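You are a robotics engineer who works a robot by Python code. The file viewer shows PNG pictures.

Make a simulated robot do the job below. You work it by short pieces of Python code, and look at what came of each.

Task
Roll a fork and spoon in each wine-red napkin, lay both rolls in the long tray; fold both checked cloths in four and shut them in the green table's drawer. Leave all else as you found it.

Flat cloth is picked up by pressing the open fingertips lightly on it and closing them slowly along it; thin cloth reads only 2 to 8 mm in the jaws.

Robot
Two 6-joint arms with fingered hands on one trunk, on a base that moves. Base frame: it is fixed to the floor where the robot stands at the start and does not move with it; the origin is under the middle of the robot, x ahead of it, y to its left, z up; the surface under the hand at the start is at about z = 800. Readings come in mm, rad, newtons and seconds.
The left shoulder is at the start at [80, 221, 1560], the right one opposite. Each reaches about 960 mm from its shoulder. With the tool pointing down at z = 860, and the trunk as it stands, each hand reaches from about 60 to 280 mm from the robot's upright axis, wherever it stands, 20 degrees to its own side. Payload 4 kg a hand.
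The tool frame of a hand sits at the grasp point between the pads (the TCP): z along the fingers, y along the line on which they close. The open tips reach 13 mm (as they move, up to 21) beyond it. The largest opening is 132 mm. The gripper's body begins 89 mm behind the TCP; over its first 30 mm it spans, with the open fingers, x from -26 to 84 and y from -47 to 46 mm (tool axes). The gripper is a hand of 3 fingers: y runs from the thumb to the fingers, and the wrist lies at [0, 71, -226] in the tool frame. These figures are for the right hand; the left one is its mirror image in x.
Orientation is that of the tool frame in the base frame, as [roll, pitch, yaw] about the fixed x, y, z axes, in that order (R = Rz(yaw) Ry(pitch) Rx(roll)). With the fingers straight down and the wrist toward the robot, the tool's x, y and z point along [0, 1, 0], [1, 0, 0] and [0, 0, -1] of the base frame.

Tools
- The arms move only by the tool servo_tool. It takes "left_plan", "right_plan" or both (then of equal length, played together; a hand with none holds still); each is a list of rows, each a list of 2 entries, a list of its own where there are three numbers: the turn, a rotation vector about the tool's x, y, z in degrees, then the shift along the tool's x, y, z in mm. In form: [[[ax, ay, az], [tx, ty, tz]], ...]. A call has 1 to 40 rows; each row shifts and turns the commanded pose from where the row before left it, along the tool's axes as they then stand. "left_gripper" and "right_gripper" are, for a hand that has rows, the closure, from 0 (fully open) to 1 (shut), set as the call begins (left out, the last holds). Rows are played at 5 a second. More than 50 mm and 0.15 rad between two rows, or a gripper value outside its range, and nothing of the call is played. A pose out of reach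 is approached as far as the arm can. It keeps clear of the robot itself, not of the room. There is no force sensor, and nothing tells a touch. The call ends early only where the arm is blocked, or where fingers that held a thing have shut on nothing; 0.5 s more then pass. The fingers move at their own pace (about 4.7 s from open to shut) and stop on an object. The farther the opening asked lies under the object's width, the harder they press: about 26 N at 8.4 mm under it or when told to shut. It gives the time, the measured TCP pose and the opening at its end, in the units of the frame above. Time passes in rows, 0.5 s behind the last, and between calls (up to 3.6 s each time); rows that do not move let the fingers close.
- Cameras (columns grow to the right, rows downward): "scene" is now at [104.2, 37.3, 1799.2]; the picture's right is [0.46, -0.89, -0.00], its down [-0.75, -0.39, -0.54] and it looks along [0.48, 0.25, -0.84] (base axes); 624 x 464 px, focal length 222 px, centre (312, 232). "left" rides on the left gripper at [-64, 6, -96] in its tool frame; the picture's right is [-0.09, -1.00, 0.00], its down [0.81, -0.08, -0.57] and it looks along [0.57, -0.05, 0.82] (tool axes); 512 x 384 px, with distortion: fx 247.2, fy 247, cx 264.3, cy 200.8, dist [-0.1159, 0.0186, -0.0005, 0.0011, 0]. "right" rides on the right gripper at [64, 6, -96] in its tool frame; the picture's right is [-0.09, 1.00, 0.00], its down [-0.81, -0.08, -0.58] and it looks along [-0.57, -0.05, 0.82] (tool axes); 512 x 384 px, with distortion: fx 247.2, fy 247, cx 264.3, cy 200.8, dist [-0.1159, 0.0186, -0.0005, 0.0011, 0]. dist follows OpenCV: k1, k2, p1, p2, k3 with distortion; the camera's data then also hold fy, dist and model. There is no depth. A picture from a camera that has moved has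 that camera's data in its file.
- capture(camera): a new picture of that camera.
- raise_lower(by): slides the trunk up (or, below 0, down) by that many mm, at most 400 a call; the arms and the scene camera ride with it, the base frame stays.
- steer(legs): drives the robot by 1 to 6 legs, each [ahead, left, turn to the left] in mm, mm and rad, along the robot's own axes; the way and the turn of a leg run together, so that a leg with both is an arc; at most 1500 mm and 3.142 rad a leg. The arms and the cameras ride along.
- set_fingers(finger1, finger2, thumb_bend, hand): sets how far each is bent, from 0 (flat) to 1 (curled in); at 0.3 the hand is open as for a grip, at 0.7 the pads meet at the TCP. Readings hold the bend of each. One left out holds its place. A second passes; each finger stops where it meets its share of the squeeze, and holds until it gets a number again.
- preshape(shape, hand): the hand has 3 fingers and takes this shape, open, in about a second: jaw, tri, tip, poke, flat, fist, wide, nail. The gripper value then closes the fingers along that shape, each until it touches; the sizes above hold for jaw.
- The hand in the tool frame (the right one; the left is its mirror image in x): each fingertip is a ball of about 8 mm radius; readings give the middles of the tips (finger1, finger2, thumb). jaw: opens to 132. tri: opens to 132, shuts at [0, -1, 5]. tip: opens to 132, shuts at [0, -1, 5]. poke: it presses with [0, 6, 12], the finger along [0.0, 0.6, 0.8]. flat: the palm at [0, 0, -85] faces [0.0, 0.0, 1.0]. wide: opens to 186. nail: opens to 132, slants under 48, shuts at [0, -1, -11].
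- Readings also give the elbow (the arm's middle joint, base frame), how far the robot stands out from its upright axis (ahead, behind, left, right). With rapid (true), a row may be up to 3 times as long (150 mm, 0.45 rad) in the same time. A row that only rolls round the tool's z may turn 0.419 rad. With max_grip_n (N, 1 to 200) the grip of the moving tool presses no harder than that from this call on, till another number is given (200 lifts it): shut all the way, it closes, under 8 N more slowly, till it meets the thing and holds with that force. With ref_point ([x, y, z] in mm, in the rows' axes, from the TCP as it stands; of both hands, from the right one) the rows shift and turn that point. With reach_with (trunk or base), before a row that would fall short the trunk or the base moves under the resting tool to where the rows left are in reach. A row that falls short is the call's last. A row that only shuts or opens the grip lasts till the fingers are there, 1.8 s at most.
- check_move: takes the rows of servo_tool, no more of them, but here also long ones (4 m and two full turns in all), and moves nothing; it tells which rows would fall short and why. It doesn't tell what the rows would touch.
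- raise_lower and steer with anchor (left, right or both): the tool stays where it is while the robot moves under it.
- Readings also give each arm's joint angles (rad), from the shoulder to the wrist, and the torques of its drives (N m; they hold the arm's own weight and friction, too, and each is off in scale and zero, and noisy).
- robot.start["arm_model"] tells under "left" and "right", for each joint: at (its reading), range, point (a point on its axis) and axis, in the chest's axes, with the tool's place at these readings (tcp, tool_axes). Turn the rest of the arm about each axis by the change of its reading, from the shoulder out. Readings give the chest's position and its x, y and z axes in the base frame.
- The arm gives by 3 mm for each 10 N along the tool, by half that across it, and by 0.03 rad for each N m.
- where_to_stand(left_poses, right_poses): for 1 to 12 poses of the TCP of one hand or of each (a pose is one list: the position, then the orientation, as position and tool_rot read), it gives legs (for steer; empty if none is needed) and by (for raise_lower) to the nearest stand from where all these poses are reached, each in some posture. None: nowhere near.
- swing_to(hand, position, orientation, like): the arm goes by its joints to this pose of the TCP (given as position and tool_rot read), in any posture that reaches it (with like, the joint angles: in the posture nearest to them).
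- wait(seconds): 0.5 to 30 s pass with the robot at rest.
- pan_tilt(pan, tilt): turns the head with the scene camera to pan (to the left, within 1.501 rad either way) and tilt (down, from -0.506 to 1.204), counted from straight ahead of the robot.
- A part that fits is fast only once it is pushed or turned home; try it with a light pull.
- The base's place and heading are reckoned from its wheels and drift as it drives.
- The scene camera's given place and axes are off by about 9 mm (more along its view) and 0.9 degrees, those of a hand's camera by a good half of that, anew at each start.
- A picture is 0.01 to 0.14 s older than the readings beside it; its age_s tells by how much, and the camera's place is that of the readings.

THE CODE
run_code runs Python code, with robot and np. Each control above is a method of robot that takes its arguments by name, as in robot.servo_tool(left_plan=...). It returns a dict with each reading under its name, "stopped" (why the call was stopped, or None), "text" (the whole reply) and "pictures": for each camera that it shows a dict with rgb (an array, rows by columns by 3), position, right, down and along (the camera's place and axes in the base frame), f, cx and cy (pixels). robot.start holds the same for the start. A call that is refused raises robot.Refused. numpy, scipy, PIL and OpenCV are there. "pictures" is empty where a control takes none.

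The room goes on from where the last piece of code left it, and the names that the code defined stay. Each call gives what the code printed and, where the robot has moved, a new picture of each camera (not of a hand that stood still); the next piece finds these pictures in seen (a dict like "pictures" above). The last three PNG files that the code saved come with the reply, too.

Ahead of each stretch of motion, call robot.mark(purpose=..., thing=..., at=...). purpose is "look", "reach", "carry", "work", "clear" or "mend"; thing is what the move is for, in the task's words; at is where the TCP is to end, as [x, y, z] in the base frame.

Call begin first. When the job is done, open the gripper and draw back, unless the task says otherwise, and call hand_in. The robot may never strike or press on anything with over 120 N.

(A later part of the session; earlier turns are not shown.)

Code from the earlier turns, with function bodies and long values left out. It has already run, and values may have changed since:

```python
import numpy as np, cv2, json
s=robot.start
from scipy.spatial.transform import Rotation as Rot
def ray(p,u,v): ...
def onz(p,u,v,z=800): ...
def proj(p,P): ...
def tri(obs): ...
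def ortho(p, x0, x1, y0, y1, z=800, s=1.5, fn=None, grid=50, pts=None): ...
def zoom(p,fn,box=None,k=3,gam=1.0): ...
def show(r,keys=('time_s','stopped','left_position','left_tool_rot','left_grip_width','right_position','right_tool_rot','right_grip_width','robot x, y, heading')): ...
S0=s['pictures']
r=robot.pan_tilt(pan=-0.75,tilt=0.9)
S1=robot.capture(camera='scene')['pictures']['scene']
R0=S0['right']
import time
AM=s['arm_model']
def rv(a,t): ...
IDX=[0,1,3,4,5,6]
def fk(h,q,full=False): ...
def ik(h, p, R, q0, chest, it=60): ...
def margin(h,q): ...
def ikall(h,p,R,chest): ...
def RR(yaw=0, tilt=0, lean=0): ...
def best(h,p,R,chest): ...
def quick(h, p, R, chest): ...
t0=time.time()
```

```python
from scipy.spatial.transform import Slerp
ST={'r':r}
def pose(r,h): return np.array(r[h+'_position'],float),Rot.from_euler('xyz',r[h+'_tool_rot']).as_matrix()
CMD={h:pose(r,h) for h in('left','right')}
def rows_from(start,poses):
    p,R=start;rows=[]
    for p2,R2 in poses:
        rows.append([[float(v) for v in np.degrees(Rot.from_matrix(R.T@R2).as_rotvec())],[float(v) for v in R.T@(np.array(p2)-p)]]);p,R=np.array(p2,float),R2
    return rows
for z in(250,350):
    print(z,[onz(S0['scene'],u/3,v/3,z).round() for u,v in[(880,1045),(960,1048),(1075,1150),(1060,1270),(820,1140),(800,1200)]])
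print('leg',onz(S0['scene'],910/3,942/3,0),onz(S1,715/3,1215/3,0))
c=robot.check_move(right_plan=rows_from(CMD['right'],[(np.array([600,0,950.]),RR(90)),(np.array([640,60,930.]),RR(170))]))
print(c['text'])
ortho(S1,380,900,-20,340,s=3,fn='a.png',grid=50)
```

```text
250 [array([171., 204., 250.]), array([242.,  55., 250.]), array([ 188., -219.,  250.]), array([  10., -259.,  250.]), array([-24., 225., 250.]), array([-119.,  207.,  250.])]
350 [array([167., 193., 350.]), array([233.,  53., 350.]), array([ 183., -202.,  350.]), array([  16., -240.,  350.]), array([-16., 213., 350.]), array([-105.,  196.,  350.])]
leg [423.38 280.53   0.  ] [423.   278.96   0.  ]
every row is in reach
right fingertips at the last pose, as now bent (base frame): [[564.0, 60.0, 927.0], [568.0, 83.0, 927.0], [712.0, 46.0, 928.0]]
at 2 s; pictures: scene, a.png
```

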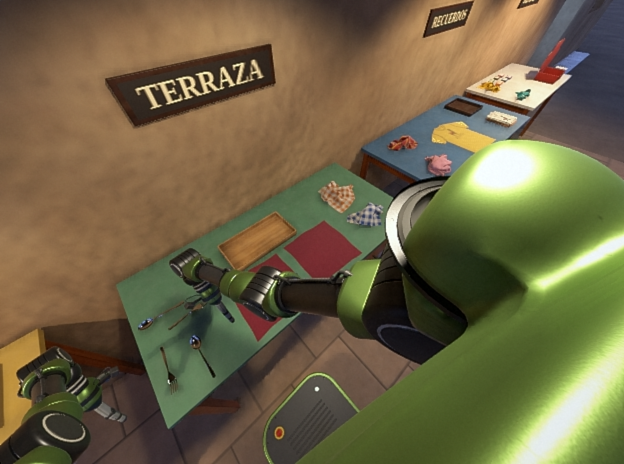

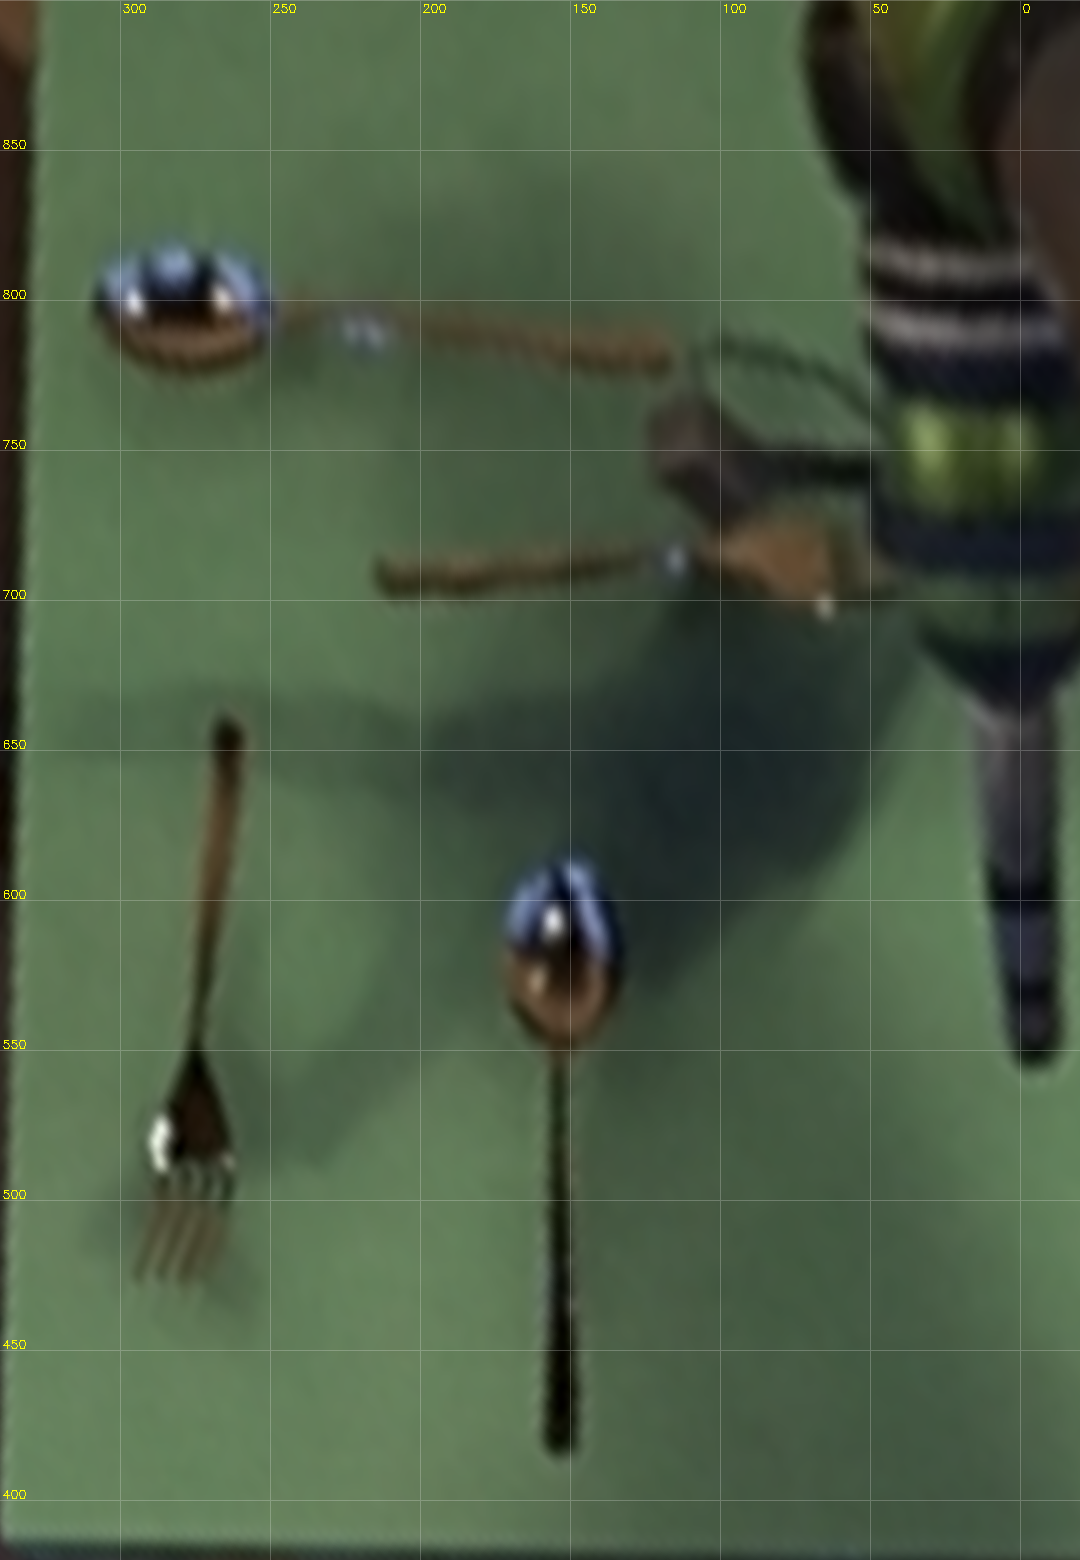

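```python
def path(wl=None,wr=None,v=42,w=0.135,sm=2.0,start=None):
    # waypoints: (pos,R) or (pos,R,v); both lists of equal length. returns dict hand->list of poses
    W={h:x for h,x in(('left',wl),('right',wr)) if x}
    n=len(next(iter(W.values())));P={};dur=np.zeros(n)
    for h,x in W.items():
        P[h]=[(start or CMD)[h]]+[(np.array(a[0],float),a[1]) for a in x]
        for i in range(n):
            d=np.linalg.norm(P[h][i+1][0]-P[h][i][0]);a=Rot.from_matrix(P[h][i][1].T@P[h][i+1][1]).magnitude()
            vv=x[i][2] if len(x[i])>2 else v
            dur[i]=max(dur[i],d/vv,a/w,1e-3)
    T=np.r_[0,np.cumsum(dur)];N=max(1,int(np.ceil(T[-1]+sm-1e-6)));k=(T[-1]+sm)/N
    out={}
    for h in W:
        sl=Slerp(T,Rot.from_matrix([a[1] for a in P[h]]));pp=np.array([a[0] for a in P[h]]);o=[]
        for j in range(1,N+1):
            tt=np.clip(j*k-np.linspace(0,sm,9),0,T[-1])
            o.append((np.array([np.interp(tt,T,pp[:,c]).mean() for c in range(3)]),sl(tt).mean().as_matrix()))
        o[-1]=P[h][-1];out[h]=o
    return out
def chest_of(r):
    c=r['chest position'];return (c[0],c[1],c[2],r['robot x, y, heading'][2])
def simq(pl,chest=None,q0=None,verbose=True):
    chest=chest or chest_of(ST['r']);res={}
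    for h,o in pl.items():
        q=np.array((q0 or {}).get(h,ST['r'][h+'_joint angles']));Q=[];E=[]
        for p,R in o:
            q,e=ik(h,p,R,q,chest);Q.append(q);E.append(e)
        Q=np.array(Q);res[h]=Q[-1]
        if verbose: print(h,len(o),'rows maxerr %.3f'%max(E),'min',Q.min(0)[IDX],'max',Q.max(0)[IDX],'maxstep %.2f'%(np.abs(np.diff(Q,axis=0)).max() if len(Q)>1 else 0))
    return res
def chk(pl):
    n=len(next(iter(pl.values())));st=max(1,int(np.ceil(n/39)))
    kw={h+'_plan':rows_from(CMD[h],o[st-1::st]+([o[-1]] if n%st else [])) for h,o in pl.items()}
    t=robot.check_move(**kw)['text'];ok='every row is in reach' in t
    print('check:',t.split('\n')[0] if ok else t);return ok
def upd(r,resync=False):
    ST['r']=r
    if resync:
        for h in CMD: CMD[h]=pose(r,h)
    return r
def play(pl,gl=None,gr=None,quiet=False,**kw):
    n=len(next(iter(pl.values())));r=None
    for i in range(0,n,40):
        a={h+'_plan':rows_from(CMD[h],o[i:i+40]) for h,o in pl.items()}
        if i==0:
            if gl is not None:a['left_gripper']=float(gl)
            if gr is not None:a['right_gripper']=float(gr)
        r=upd(robot.servo_tool(**a,**kw))
        for h,o in pl.items(): CMD[h]=o[min(i+40,n)-1]
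        if r['stopped']:
            print('STOPPED',r['stopped'])
            for h in pl: CMD[h]=pose(r,h)
            break
    if not quiet: rep(r,pl.keys())
    return r
def rep(r,hs=('left','right')):
    for h in hs:
        p,R=pose(r,h)
        print('t=%.1f'%r['time_s'],h,p,'err',p-CMD[h][0],'rot %.3f'%Rot.from_matrix(R@CMD[h][1].T).magnitude(),'w',r[h+'_grip_width'],'tips',r[h+'_fingertips'],'q',np.array(r[h+'_joint angles'])[IDX])
def cap(c): return robot.capture(camera=c)['pictures'][c]
# stage 1: hands to where base (+100,+100) and trunk (-90) then carry them over the cutlery
pl=path(wl=[([520,340,930],RR(-45)),([470,290,965],RR(-90)),([430,230,990],RR(-100))],
        wr=[([590,-5,950],RR(60)),([605,15,960],RR(120)),([612,35,1000],RR(180))])
q=simq(pl);chk(pl)
for h,p,R in(('right',[712,135,800],RR(182)),('left',[530,153,800],RR(-90)),('left',[530,153,880],RR(-90))):
    print(h,ik(h,p,R,q[h],(105,100,1470,0)))
```

```text
left 26 rows maxerr 0.001 min [-0.18 -0.1   0.33 -0.71 -1.94 -1.7 ] max [ 0.28  0.77  1.87 -0.2  -1.67 -0.28] maxstep 0.18
right 26 rows maxerr 2.523 min [-0.55  0.46  0.03 -1.17 -1.99 -0.65] max [-0.35  1.15  1.2   0.22 -1.07  3.  ] maxstep 3.65
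check: every row is in reach
right (array([-0.52,  0.59,  0.  ,  0.69, -0.48, -0.7 ,  3.  ]), np.float64(0.9421393156257216))
left (array([-0.6 ,  0.13,  0.  ,  1.32, -0.58, -1.84, -1.02]), np.float64(4.805703884939395e-06))
left (array([-0.6 ,  0.11,  0.  ,  1.58, -0.64, -2.01, -1.17]), np.float64(0.03989892776774662))
at 2 s; pictures: scene
```

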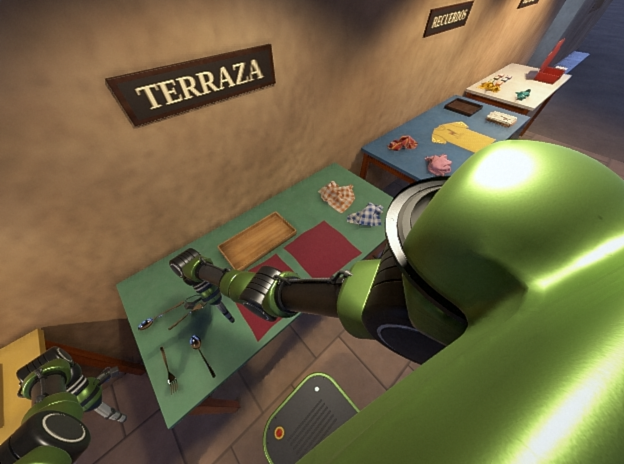

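```python
def ik(h,p,R,q0,chest,it=60):
    Rc=rv([0,0,1],chest[3]);p=Rc.T@(np.array(p,float)-np.array(chest[:3]));R=Rc.T@R
    q=np.array(q0,float);rg=np.array(AM[h]['range'])
    for k in range(it):
        T,RT,P,A=fk(h,q,True)
        e=np.r_[(p-T)/300,Rot.from_matrix(R@RT.T).as_rotvec()]
        if np.linalg.norm(e)<1e-3: break
        J=np.vstack([np.cross(A,T-P).T/300,A.T])
        dq=J.T@np.linalg.solve(J@J.T+(1e-3+.3*np.linalg.norm(e))*np.eye(6),e)
        m=np.abs(dq).max()
        if m>.2:dq*=.2/m
        q[IDX]+=dq;q=np.clip(q,rg[:,0],rg[:,1])
    return q,np.linalg.norm(e)
pl=path(wl=[([520,340,930],RR(-45)),([480,300,955],RR(-80)),([450,260,985],RR(-100))],
        wr=[([540,-25,940],RR(60)),([560,-5,960],RR(120)),([612,25,1000],RR(180))])
q=simq(pl);chk(pl)
for h,p,R in(('right',[712,135,800],RR(182)),('left',[530,153,800],RR(-90)),('left',[530,153,880],RR(-90))):
    print(h,ik(h,p,R,q[h],(85,100,1470,0)))
```

```text
left 26 rows maxerr 0.001 min [-0.09 -0.06  0.33 -0.7  -1.94 -1.76] max [ 0.28  0.77  1.82 -0.2  -1.66 -0.28] maxstep 0.17
right 26 rows maxerr 0.039 min [-0.56  0.38  0.63 -0.7  -2.01 -2.58] max [-0.35  0.7   1.28  0.22 -1.06  0.34] maxstep 0.15
check: right hand would fall short: row 4, 7 (row 4: joint 5 at its end (1 is at the shoulder); short by 5.0 mm and 0.14 rad; another posture of the arm reaches the last pose; with reach_with the robot looks for a place from which the rows are in reach)
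left fingertips at the last pose, as now bent (base frame): [[422.0, 188.0, 982.0], [446.0, 183.0, 982.0], [460.0, 332.0, 983.0]]
right fingertips at the last pose, as now bent (base frame): [[536.0, 12.0, 996.0], [536.0, 36.0, 996.0], [685.0, 23.0, 998.0]]
right (array([-0.49,  0.57,  0.  ,  0.66, -0.49, -0.64, -2.38]), np.float64(0.0002897859892957637))
left (array([-0.57,  0.18,  0.  ,  1.25, -0.59, -1.82, -1.03]), np.float64(8.567306276294687e-06))
left (array([-0.57,  0.15,  0.  ,  1.52, -0.64, -2.01, -1.18]), np.float64(0.00915492683234639))
at 2 s; pictures: scene
```

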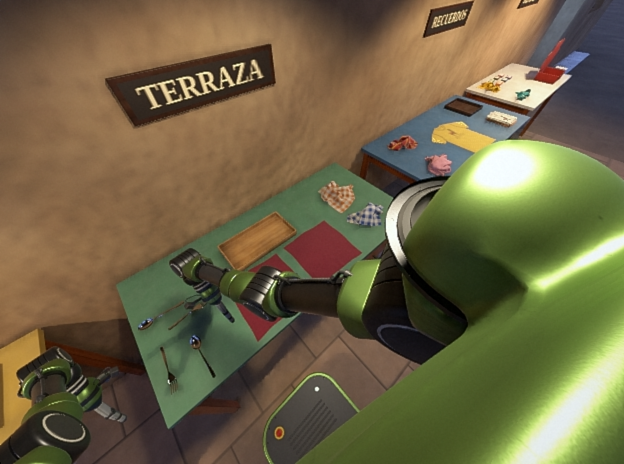

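```python
def RB(yaw,back=0,side=0): return rv([1,0,0],np.radians(-side))@rv([0,1,0],np.radians(-back))@RR(yaw)
pl=path(wl=[([520,340,930],RB(-45,5)),([480,300,955],RB(-80,5)),([460,260,985],RB(-100,5))],
        wr=[([575,-15,960],RB(55,12)),([590,5,975],RB(120,8)),([620,25,1000],RR(180))])
q=simq(pl)
if chk(pl):
    robot.mark(purpose="reach",thing="fork",at=[710,125,910])
    r=play(pl)
    PA={c:cap(c) for c in('left','right')}
    r=upd(robot.raise_lower(by=-90),True);show(r)
    r=upd(robot.steer(legs=[[90,100,0]]),True);show(r);print(r['chest position'])
    r=upd(robot.pan_tilt(pan=0.0,tilt=1.0),True)
```

```text
left 26 rows maxerr 0.001 min [-0.09 -0.09  0.37 -0.7  -1.93 -1.7 ] max [ 0.28  0.75  1.84 -0.2  -1.59 -0.29] maxstep 0.19
right 26 rows maxerr 0.023 min [-0.57  0.39  0.64 -0.77 -2.01 -2.58] max [-0.35  0.69  1.25  0.22 -1.05  0.34] maxstep 0.16
check: right hand would fall short: row 3, 5 (row 3: joint 5 at its end (1 is at the shoulder); short by 2.0 mm and 0.14 rad; another posture of the arm reaches the last pose; with reach_with the robot looks for a place from which the rows are in reach)
left fingertips at the last pose, as now bent (base frame): [[433.0, 188.0, 980.0], [457.0, 184.0, 982.0], [471.0, 332.0, 985.0]]
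right fingertips at the last pose, as now bent (base frame): [[544.0, 11.0, 997.0], [544.0, 35.0, 997.0], [693.0, 23.0, 998.0]]
at 2 s; pictures: scene
```

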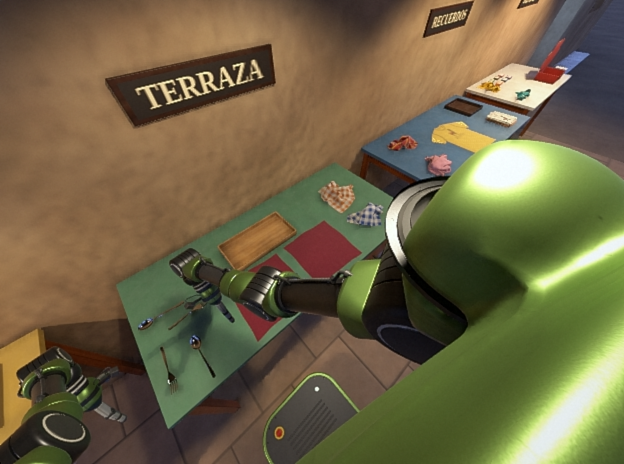

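```python
pl=path(wl=[([550,370,912],RB(-12,5)),([520,340,930],RB(-45,5)),([480,300,955],RB(-80,5)),([460,260,985],RB(-100,5))],
        wr=[([575,-18,950],RB(8,11)),([585,-12,955],RB(55,15)),([595,5,975],RB(120,8)),([620,25,1000],RR(180))])
q=simq(pl)
if chk(pl):
    robot.mark(purpose="reach",thing="fork",at=[710,125,910])
    r=play(pl)
    PA={c:cap(c) for c in('left','right')}
    r=upd(robot.raise_lower(by=-90),True);show(r)
    r=upd(robot.steer(legs=[[90,100,0]]),True);show(r);print(r['chest position'])
    r=upd(robot.pan_tilt(pan=0.0,tilt=1.0),True)
```

```text
left 27 rows maxerr 0.001 min [-0.09 -0.09  0.44 -0.7  -1.92 -1.7 ] max [ 0.28  0.71  1.84 -0.2  -1.59 -0.29] maxstep 0.25
right 27 rows maxerr 0.001 min [-0.57  0.39  0.69 -0.77 -2.   -2.58] max [-0.35  0.67  1.25  0.23 -1.05  0.36] maxstep 0.15
check: every row is in reach
t=8.6 left [457.5 258.7 988.1] err [-2.5 -1.3  3.1] rot 0.004 w 132.0 tips [[-12.2, 73.9, 5.2], [11.2, 74.5, 4.2], [0.0, -74.9, 3.7]] q [-0.09 -0.1   1.86 -0.7  -1.6  -1.7 ]
t=8.6 right [ 617.9   23.3 1001.1] err [-2.1 -1.7  1.1] rot 0.004 w 132.0 tips [[11.8, 74.0, 5.1], [-12.3, 74.7, 4.7], [0.0, -75.9, 3.5]] q [-0.48  0.4   1.28 -0.35 -1.06 -2.58]
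{'time_s': 10.1, 'stopped': None, 'left_position': [457.6, 258.2, 898.3], 'left_tool_rot': [-3.128, -0.087, -0.172], 'left_grip_width': 132.0, 'right_position': [618.7, 23.4, 912.2], 'right_tool_rot': [-3.138, 0.0, -1.571], 'right_grip_width': 132.0, 'robot x, y, heading': [-0.1, 2.4, 0.0]}
{'time_s': 12.3, 'stopped': None, 'left_position': [543.9, 359.6, 898.3], 'left_tool_rot': [-3.128, -0.087, -0.172], 'left_grip_width': 132.0, 'right_position': [704.9, 124.9, 911.9], 'right_tool_rot': [-3.138, 0.0, -1.569], 'right_grip_width': 132.0, 'robot x, y, heading': [87.2, 96.4, 0.008]}
[89.7, 101.3, 1470.1]
at 14 s; pictures: scene, right, left
```

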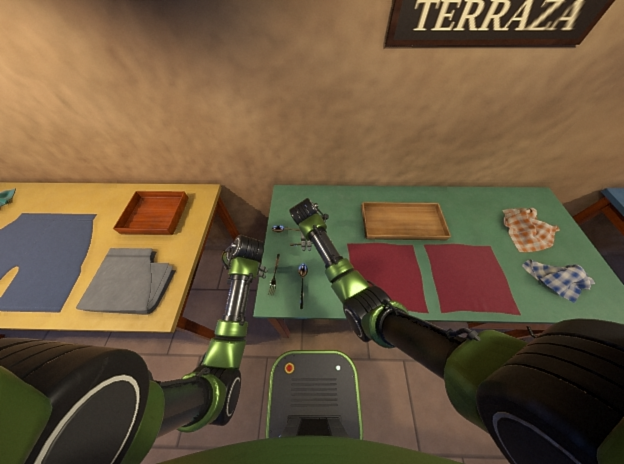

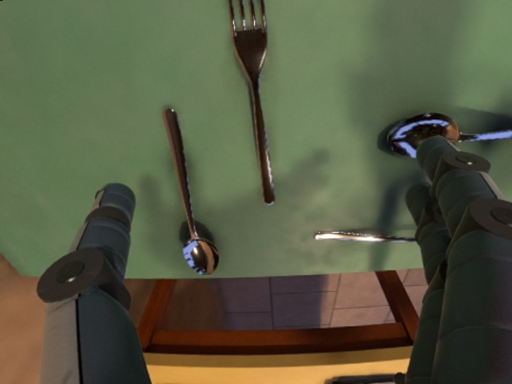

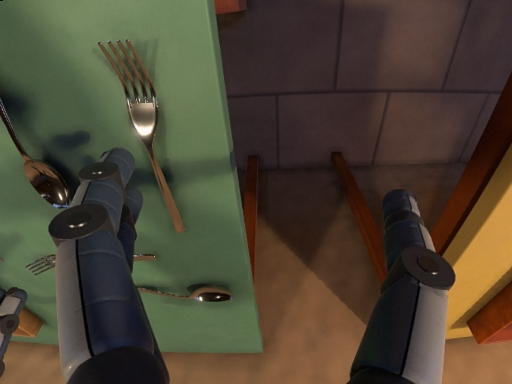

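```python
PB=dict(seen)
zoom(PB['right'],'a.png',k=3);zoom(PB['left'],'b.png',k=3);zoom(PA['right'],'c.png',k=3)
```

```text
at 14 s; pictures: a.png, b.png, c.png
```

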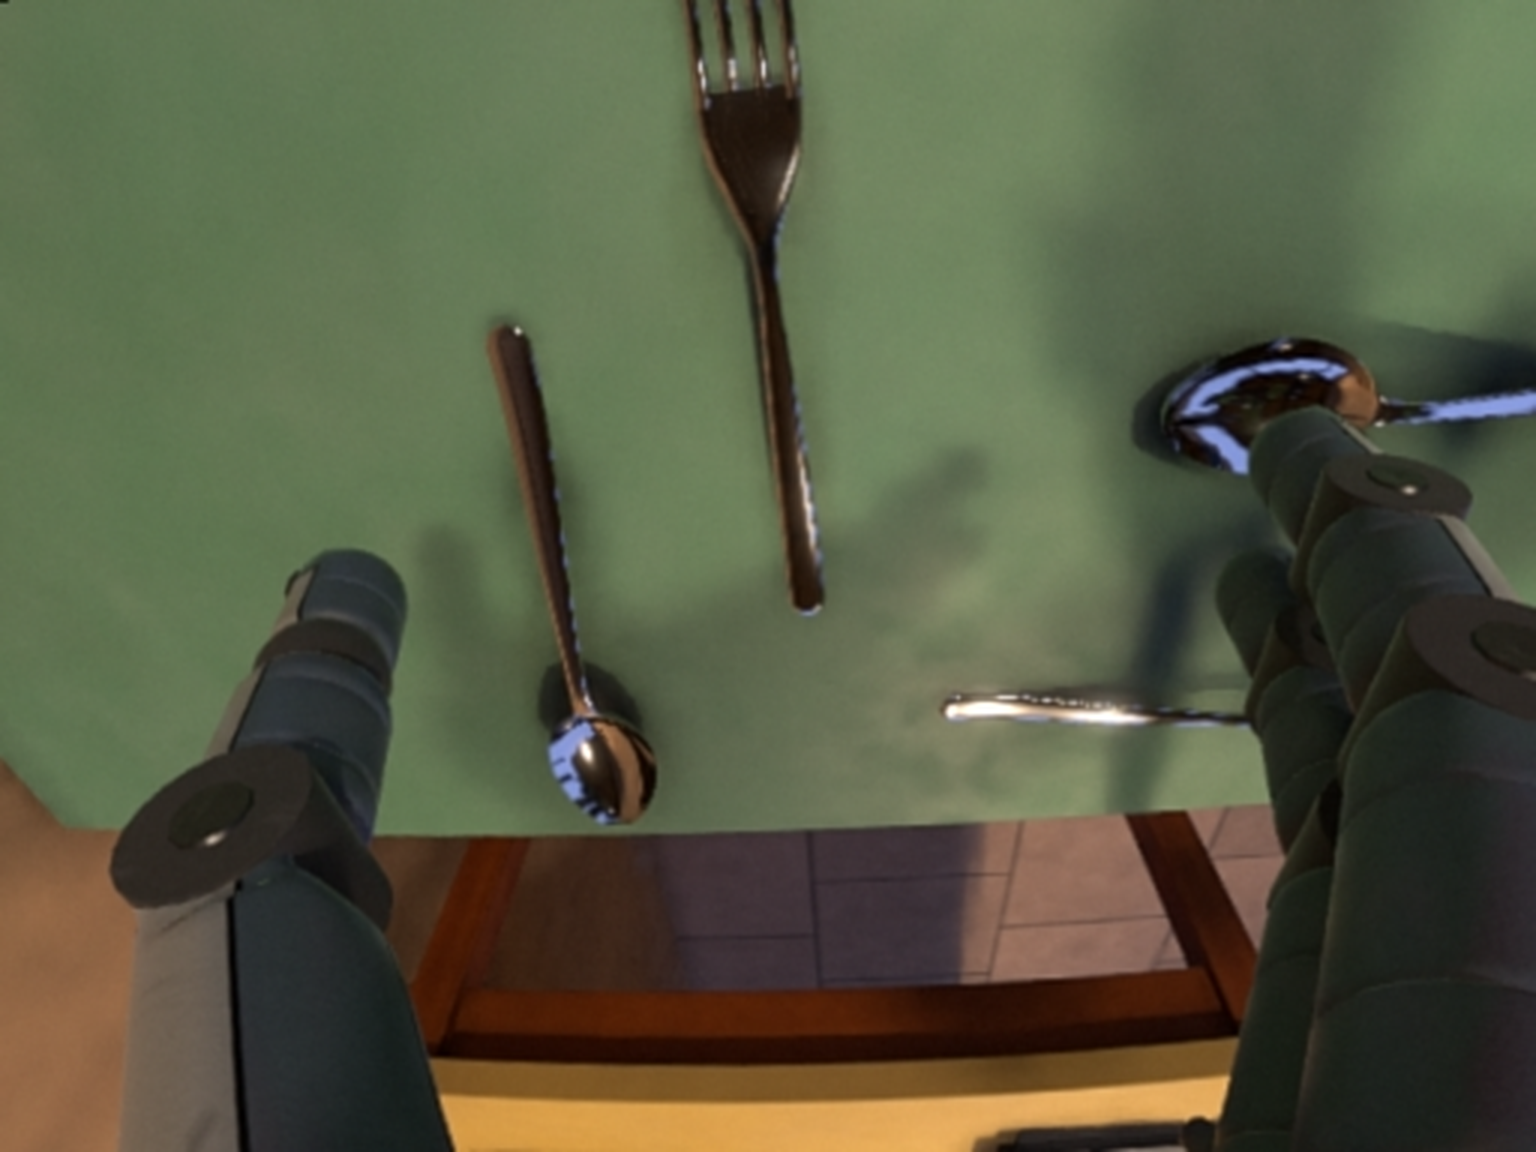

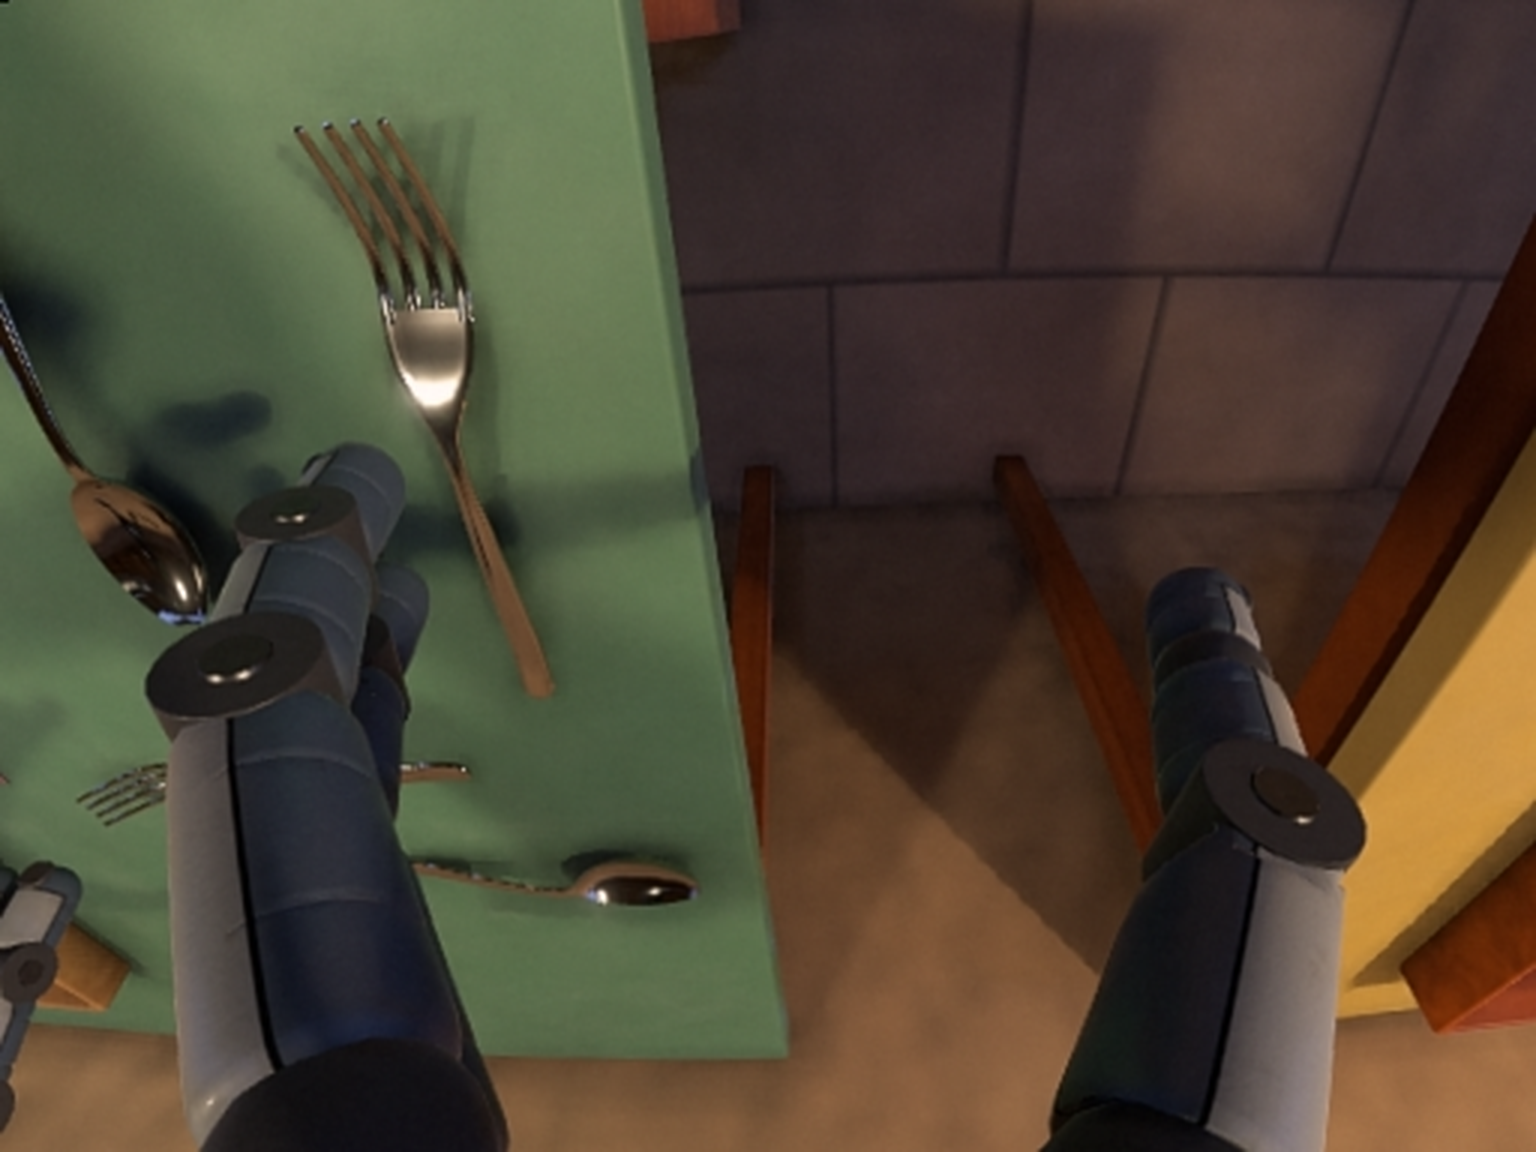

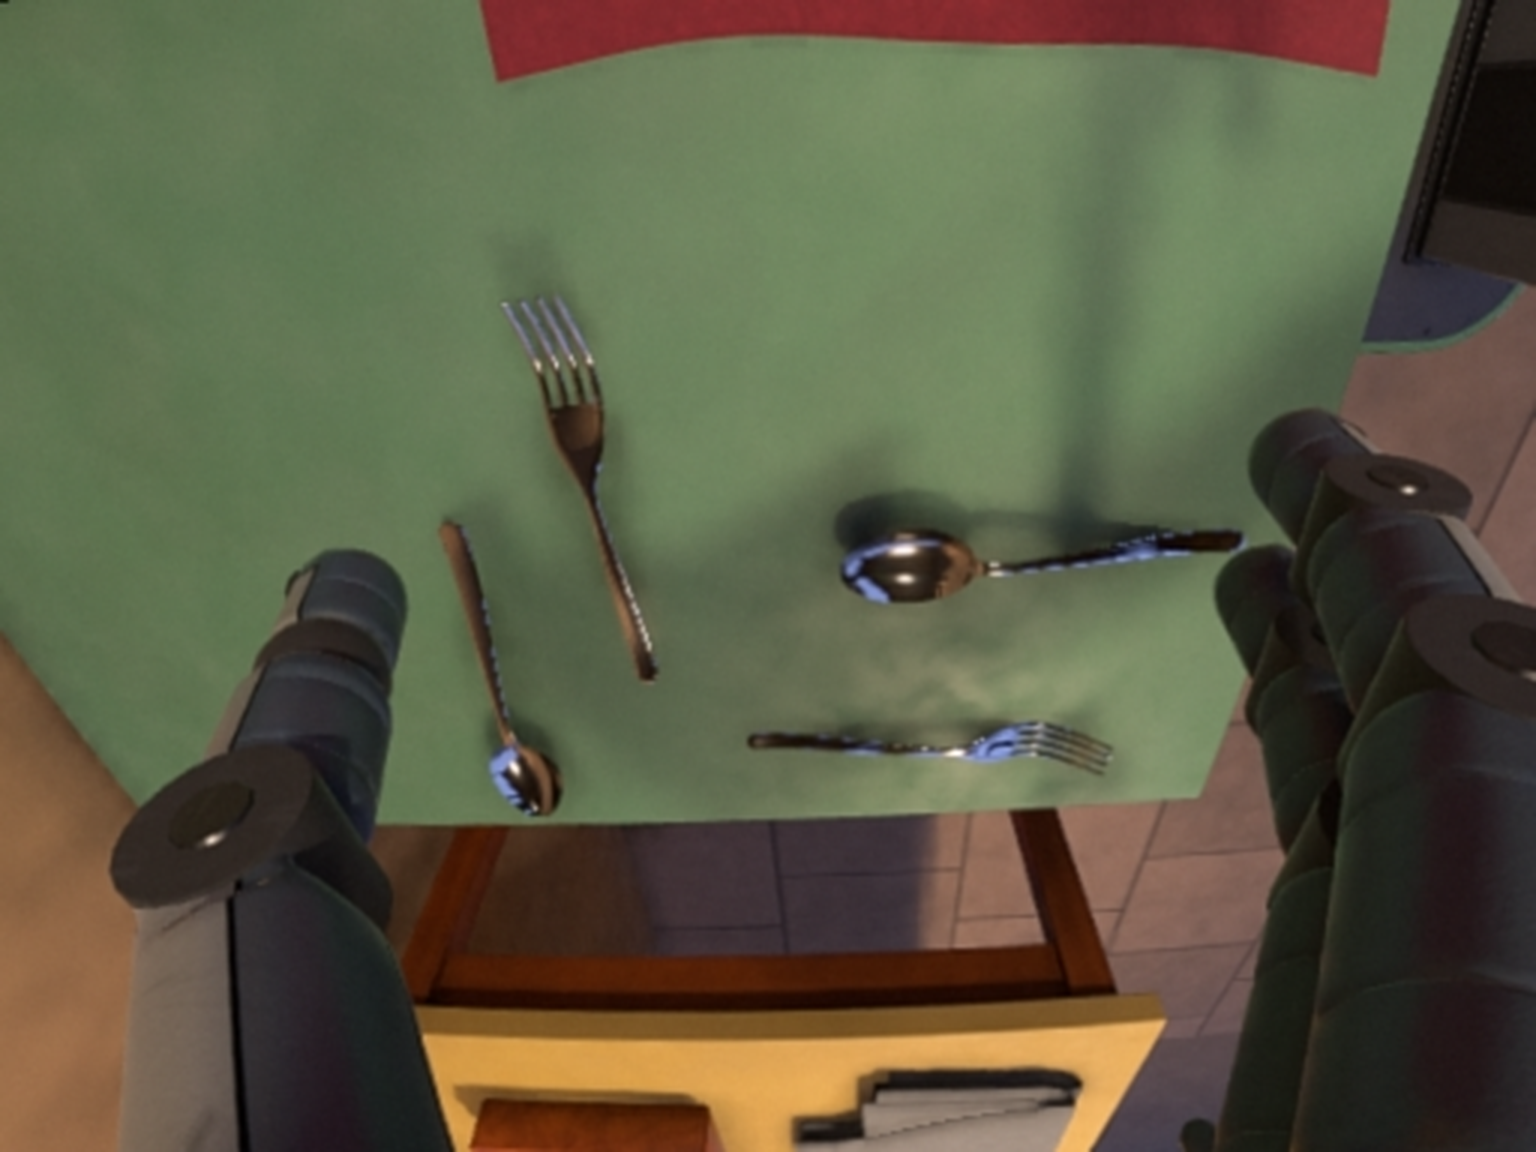

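```python
def T3(*o): 
    X,e=tri([(p,(u-1)/3,(v-1)/3) for p,u,v in o]);return X.round(1),e
a,b,l=PA['right'],PB['right'],PB['left']
print('forkB end',T3((b,807,610),(l,468,773)),T3((b,807,610),(a,647,680)))
print('forkB root',T3((b,750,90),(a,574,404)))
print('forkB neck',T3((b,765,250),(a,590,487)))
print('forkB tine tip',T3((a,503,303),(l,106,824)),T3((a,558,297),(l,78,801)))
print('spoonB end',T3((b,508,328),(a,448,522)))
print('spoonB neck',T3((b,583,715),(a,511,745),(l,577,890)))
print('spoonB tip',T3((b,613,822),(a,536,812),(l,698,889)))
print('forkA end',T3((b,944,708),(l,543,694)),T3((b,944,708),(a,750,741)))
print('spoonA neck',T3((b,1378,410),(l,82,478)),T3((b,1378,410),(a,980,569)))
print('spoonA tip',T3((b,1168,424),(l,190,620),(a,841,572)))
print('spoonA end',onz(a,1244/3,540/3,802))
print('table corner',T3((l,790,1058),(b,62,826)))
ortho(b,450,880,0,340,s=3,z=803,fn='a.png',grid=25)
ortho(l,450,880,0,340,s=3,z=803,fn='b.png',grid=25)
```

```text
forkB end (array([709.5, 209.7, 803. ]), [0.5, 0.5]) (array([708.7, 198.2, 817.2]), [0.8, 0.8])
forkB root (array([710.8,  56.7, 808. ]), [1.3, 1.3])
forkB neck (array([710.9,  91.5, 814.8]), [1.4, 1.4])
forkB tine tip (array([728.9,  12.5, 813.7]), [1.5, 1.5]) (array([707.8,  13.3, 814.7]), [2.5, 2.5])
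spoonB end (array([782.9, 104.6, 808.2]), [1.7, 1.7])
spoonB neck (array([792.7, 237.8, 815.6]), [1.5, 2.7, 3.4])
spoonB tip (array([796.3, 296.2, 815.4]), [2.8, 2.9, 4.0])
forkA end (array([662. , 258.3, 804.8]), [0.6, 0.6]) (array([663.3, 249. , 813.4]), [0.3, 0.3])
spoonA neck (array([547.8, 146. , 818.2]), [5.6, 5.6]) (array([547.1, 141. , 824.4]), [0.1, 0.1])
spoonA tip (array([607. , 146.1, 814.2]), [4.3, 3.7, 2.3])
spoonA end [413.49 150.68 802.  ]
table corner (array([1105.9,  314. ,  797.5]), [4.2, 4.2])
at 14 s; pictures: a.png, b.png
```

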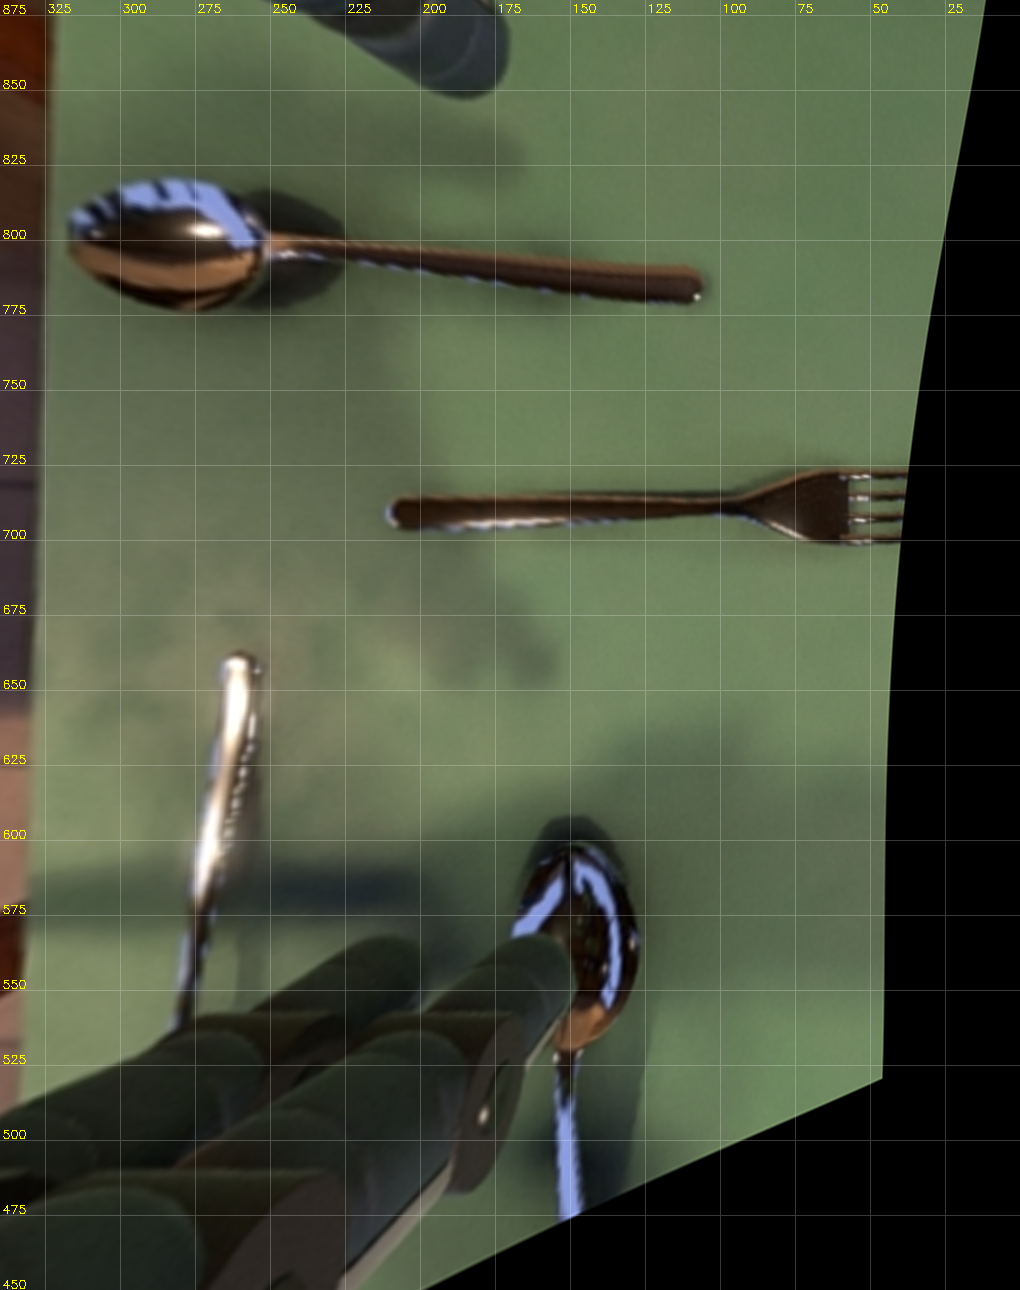

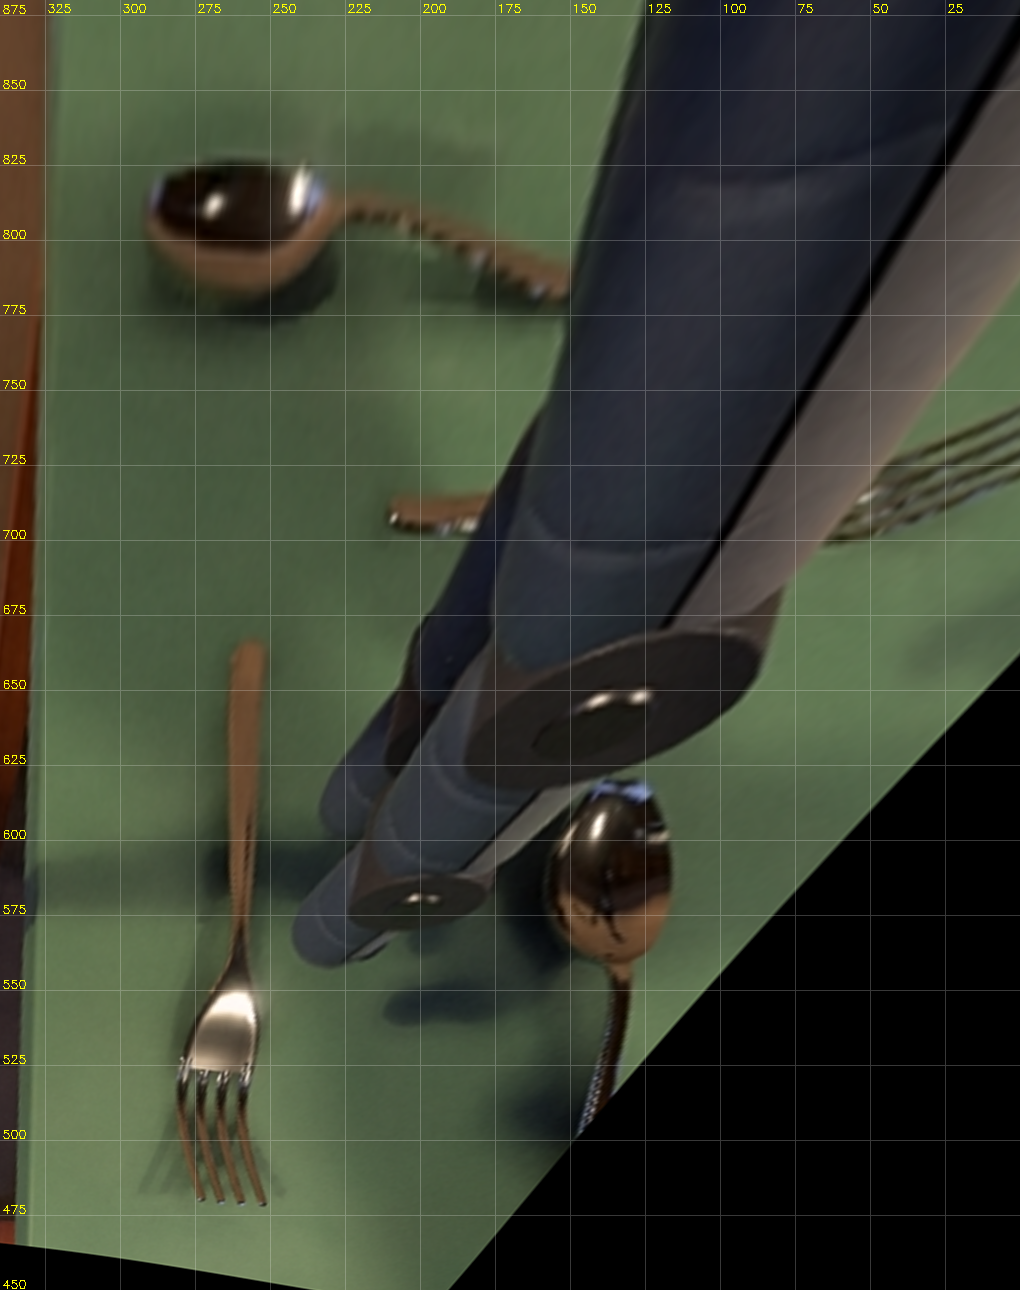

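```python
robot.mark(purpose="reach",thing="fork",at=[711,122,840])
r=upd(robot.preshape(shape='nail',hand='right'));rep(r,['right'])
pl=path(wr=[([711,122,845],RR(179))],v=5)
r=play(pl,gr=0.81)
r=upd(robot.wait(seconds=0.5));rep(r,['right']);print(r['right_bend'])
p=cap('right');zoom(p,'a.png')
```

```text
t=14.7 right [705.7 125.5 911.5] err [0.  0.1 0.1] rot 0.000 w 132.0 tips [[11.8, 74.0, 5.1], [-12.3, 74.7, 4.7], [0.0, -75.9, 3.5]] q [-0.48  0.4   1.28 -0.35 -1.06 -2.58]
t=18.4 right [711.3 122.1 845. ] err [0.3 0.1 0. ] rot 0.003 w 25.3 tips [[11.8, 21.8, -11.1], [-12.3, 21.1, -11.8], [-0.2, -21.4, -11.3]] q [-0.47  0.44  1.03 -0.41 -0.87 -2.48]
t=18.9 right [711.  122.1 845. ] err [0.  0.1 0. ] rot 0.003 w 25.3 tips [[11.8, 21.8, -11.1], [-12.3, 21.1, -11.8], [-0.2, -21.4, -11.3]] q [-0.47  0.44  1.03 -0.41 -0.87 -2.48]
[0.68, 0.68, 0.48]
at 19 s; pictures: scene, right, a.png
```

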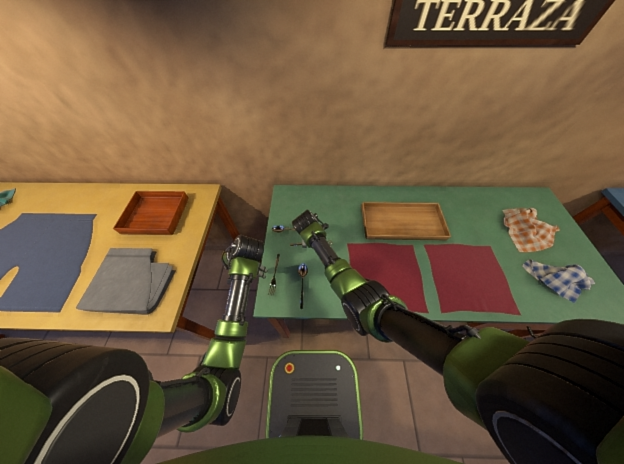

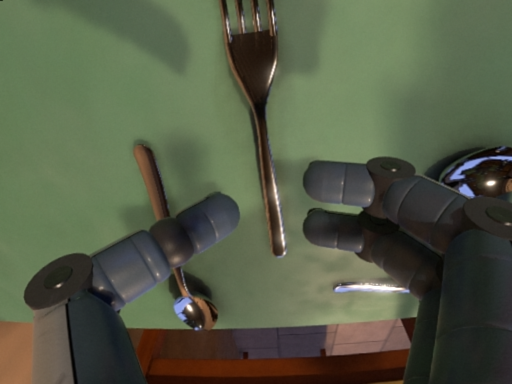

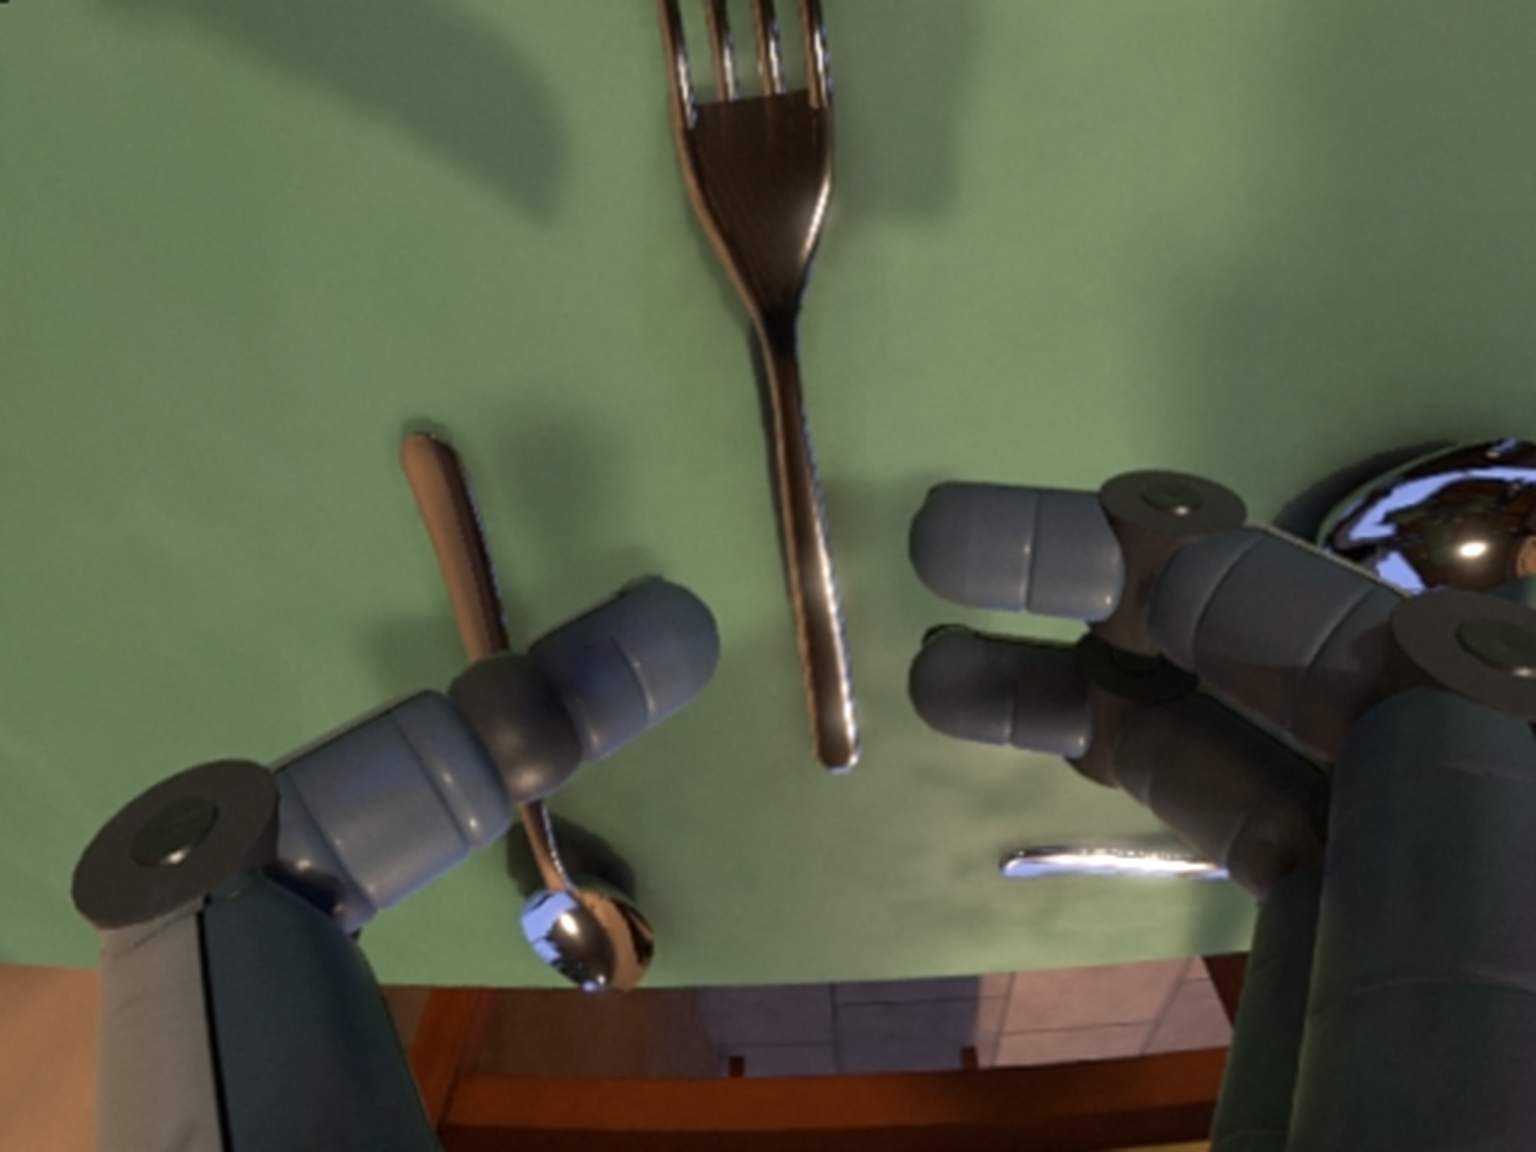

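```python
from scipy.optimize import least_squares
PC=p
def tool_cam(p,r,h):
    t,R=pose(r,h);return R.T@(p['position']-t),R.T@np.array([p['right'],p['down'],p['along']]).T
cp,cR=tool_cam(PC,ST['r'],'right');print(cp,cR)
base=dict(PC)
def mk(x,cp=cp,cR=cR):
    Rn=cR@Rot.from_rotvec(np.radians(x[3:6])).as_matrix();d=dict(base);d.update(position=cp+cR@x[:3],right=Rn[:,0],down=Rn[:,1],along=Rn[:,2]);return d
tips=np.array([[11.8,21.8,-11.1],[-12.3,21.1,-11.8],[-0.2,-21.4,-11.3],[11.8,74,5.1],[-12.3,74.7,4.7],[0,-75.9,3.5]])
uv=(np.array([[970,545],[962,682],[660,640],[1303,462],[1262,592],[355,603]])-1)/3
print(proj(mk(np.zeros(6)),tips)*3+1)
f=lambda x:np.r_[((proj(mk(x),tips)-uv)/1.2).ravel(),x[:3]/3,x[3:]/.4]
o=least_squares(f,np.zeros(6));print(o.x,(proj(mk(o.x),tips)-uv).round(1).tolist())
CAL={'right':o.x,'left':np.zeros(6),'scene':np.zeros(6)}
def cal(p,c):
    x=CAL[c];M=np.array([p['right'],p['down'],p['along']]).T;Rn=M@Rot.from_rotvec(np.radians(x[3:6])).as_matrix()
    d=dict(p);d.update(position=p['position']+M@x[:3],right=Rn[:,0],down=Rn[:,1],along=Rn[:,2]);return d
for nm,fn in(('raw',lambda p:p),('cal',lambda p:cal(p,'right'))):
    b,c=fn(PB['right']),fn(PC)
    print(nm,'end',T3((b,807,610),(c,838,768)),'root',T3((b,750,90),(c,750,97)),'spoonB end',T3((b,508,328),(c,428,436)),'forkA end',T3((b,944,708),(c,1003,864)))
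    print([onz(c,(u-1)/3,(v-1)/3,z).round(1) for u,v,z in[(838,768,803),(810,550,806),(782,350,813),(750,97,804)]])
```

```text
[ 62.9    6.5  -96.67] [[-0.09 -0.81 -0.57]
 [ 1.   -0.08 -0.06]
 [ 0.   -0.58  0.82]]
[[ 945.4   536.77]
 [ 937.74  677.15]
 [ 645.16  632.58]
 [1262.24  459.61]
 [1232.3   589.35]
 [ 354.45  601.47]]
[-2.32 -1.16  4.26 -0.21 -0.22 -0.14] [[1.1, -1.5], [-0.1, 1.2], [-0.5, -0.3], [-1.7, -0.4], [0.4, 0.8], [0.4, 0.5]]
raw end (array([708.5, 203.8, 810.7]), [0.3, 0.3]) root (array([717.2,  54.1, 672.3]), [0.2, 0.2]) spoonB end (array([782.2, 105.8, 806.1]), [0.1, 0.1]) forkA end (array([662.4, 253. , 809.6]), [0.1, 0.1])
[array([708.5, 212.3, 803. ]), array([709.3, 140.8, 806. ]), array([709.9,  95.9, 813. ]), array([710.6,  56.8, 804. ])]
cal end (array([711.8, 206.2, 806.4]), [0.4, 0.4]) root (array([722.7,  55.9, 641.8]), [0.0, 0.0]) spoonB end (array([786.5, 108.2, 800.6]), [0.1, 0.1]) forkA end (array([665.7, 255.3, 805.5]), [0.3, 0.3])
[array([711.5, 209.9, 803. ]), array([712.3, 140.1, 806. ]), array([712.8,  96.4, 813. ]), array([713.6,  58.5, 804. ])]
at 19 s; pictures: none, as the robot has not moved
```

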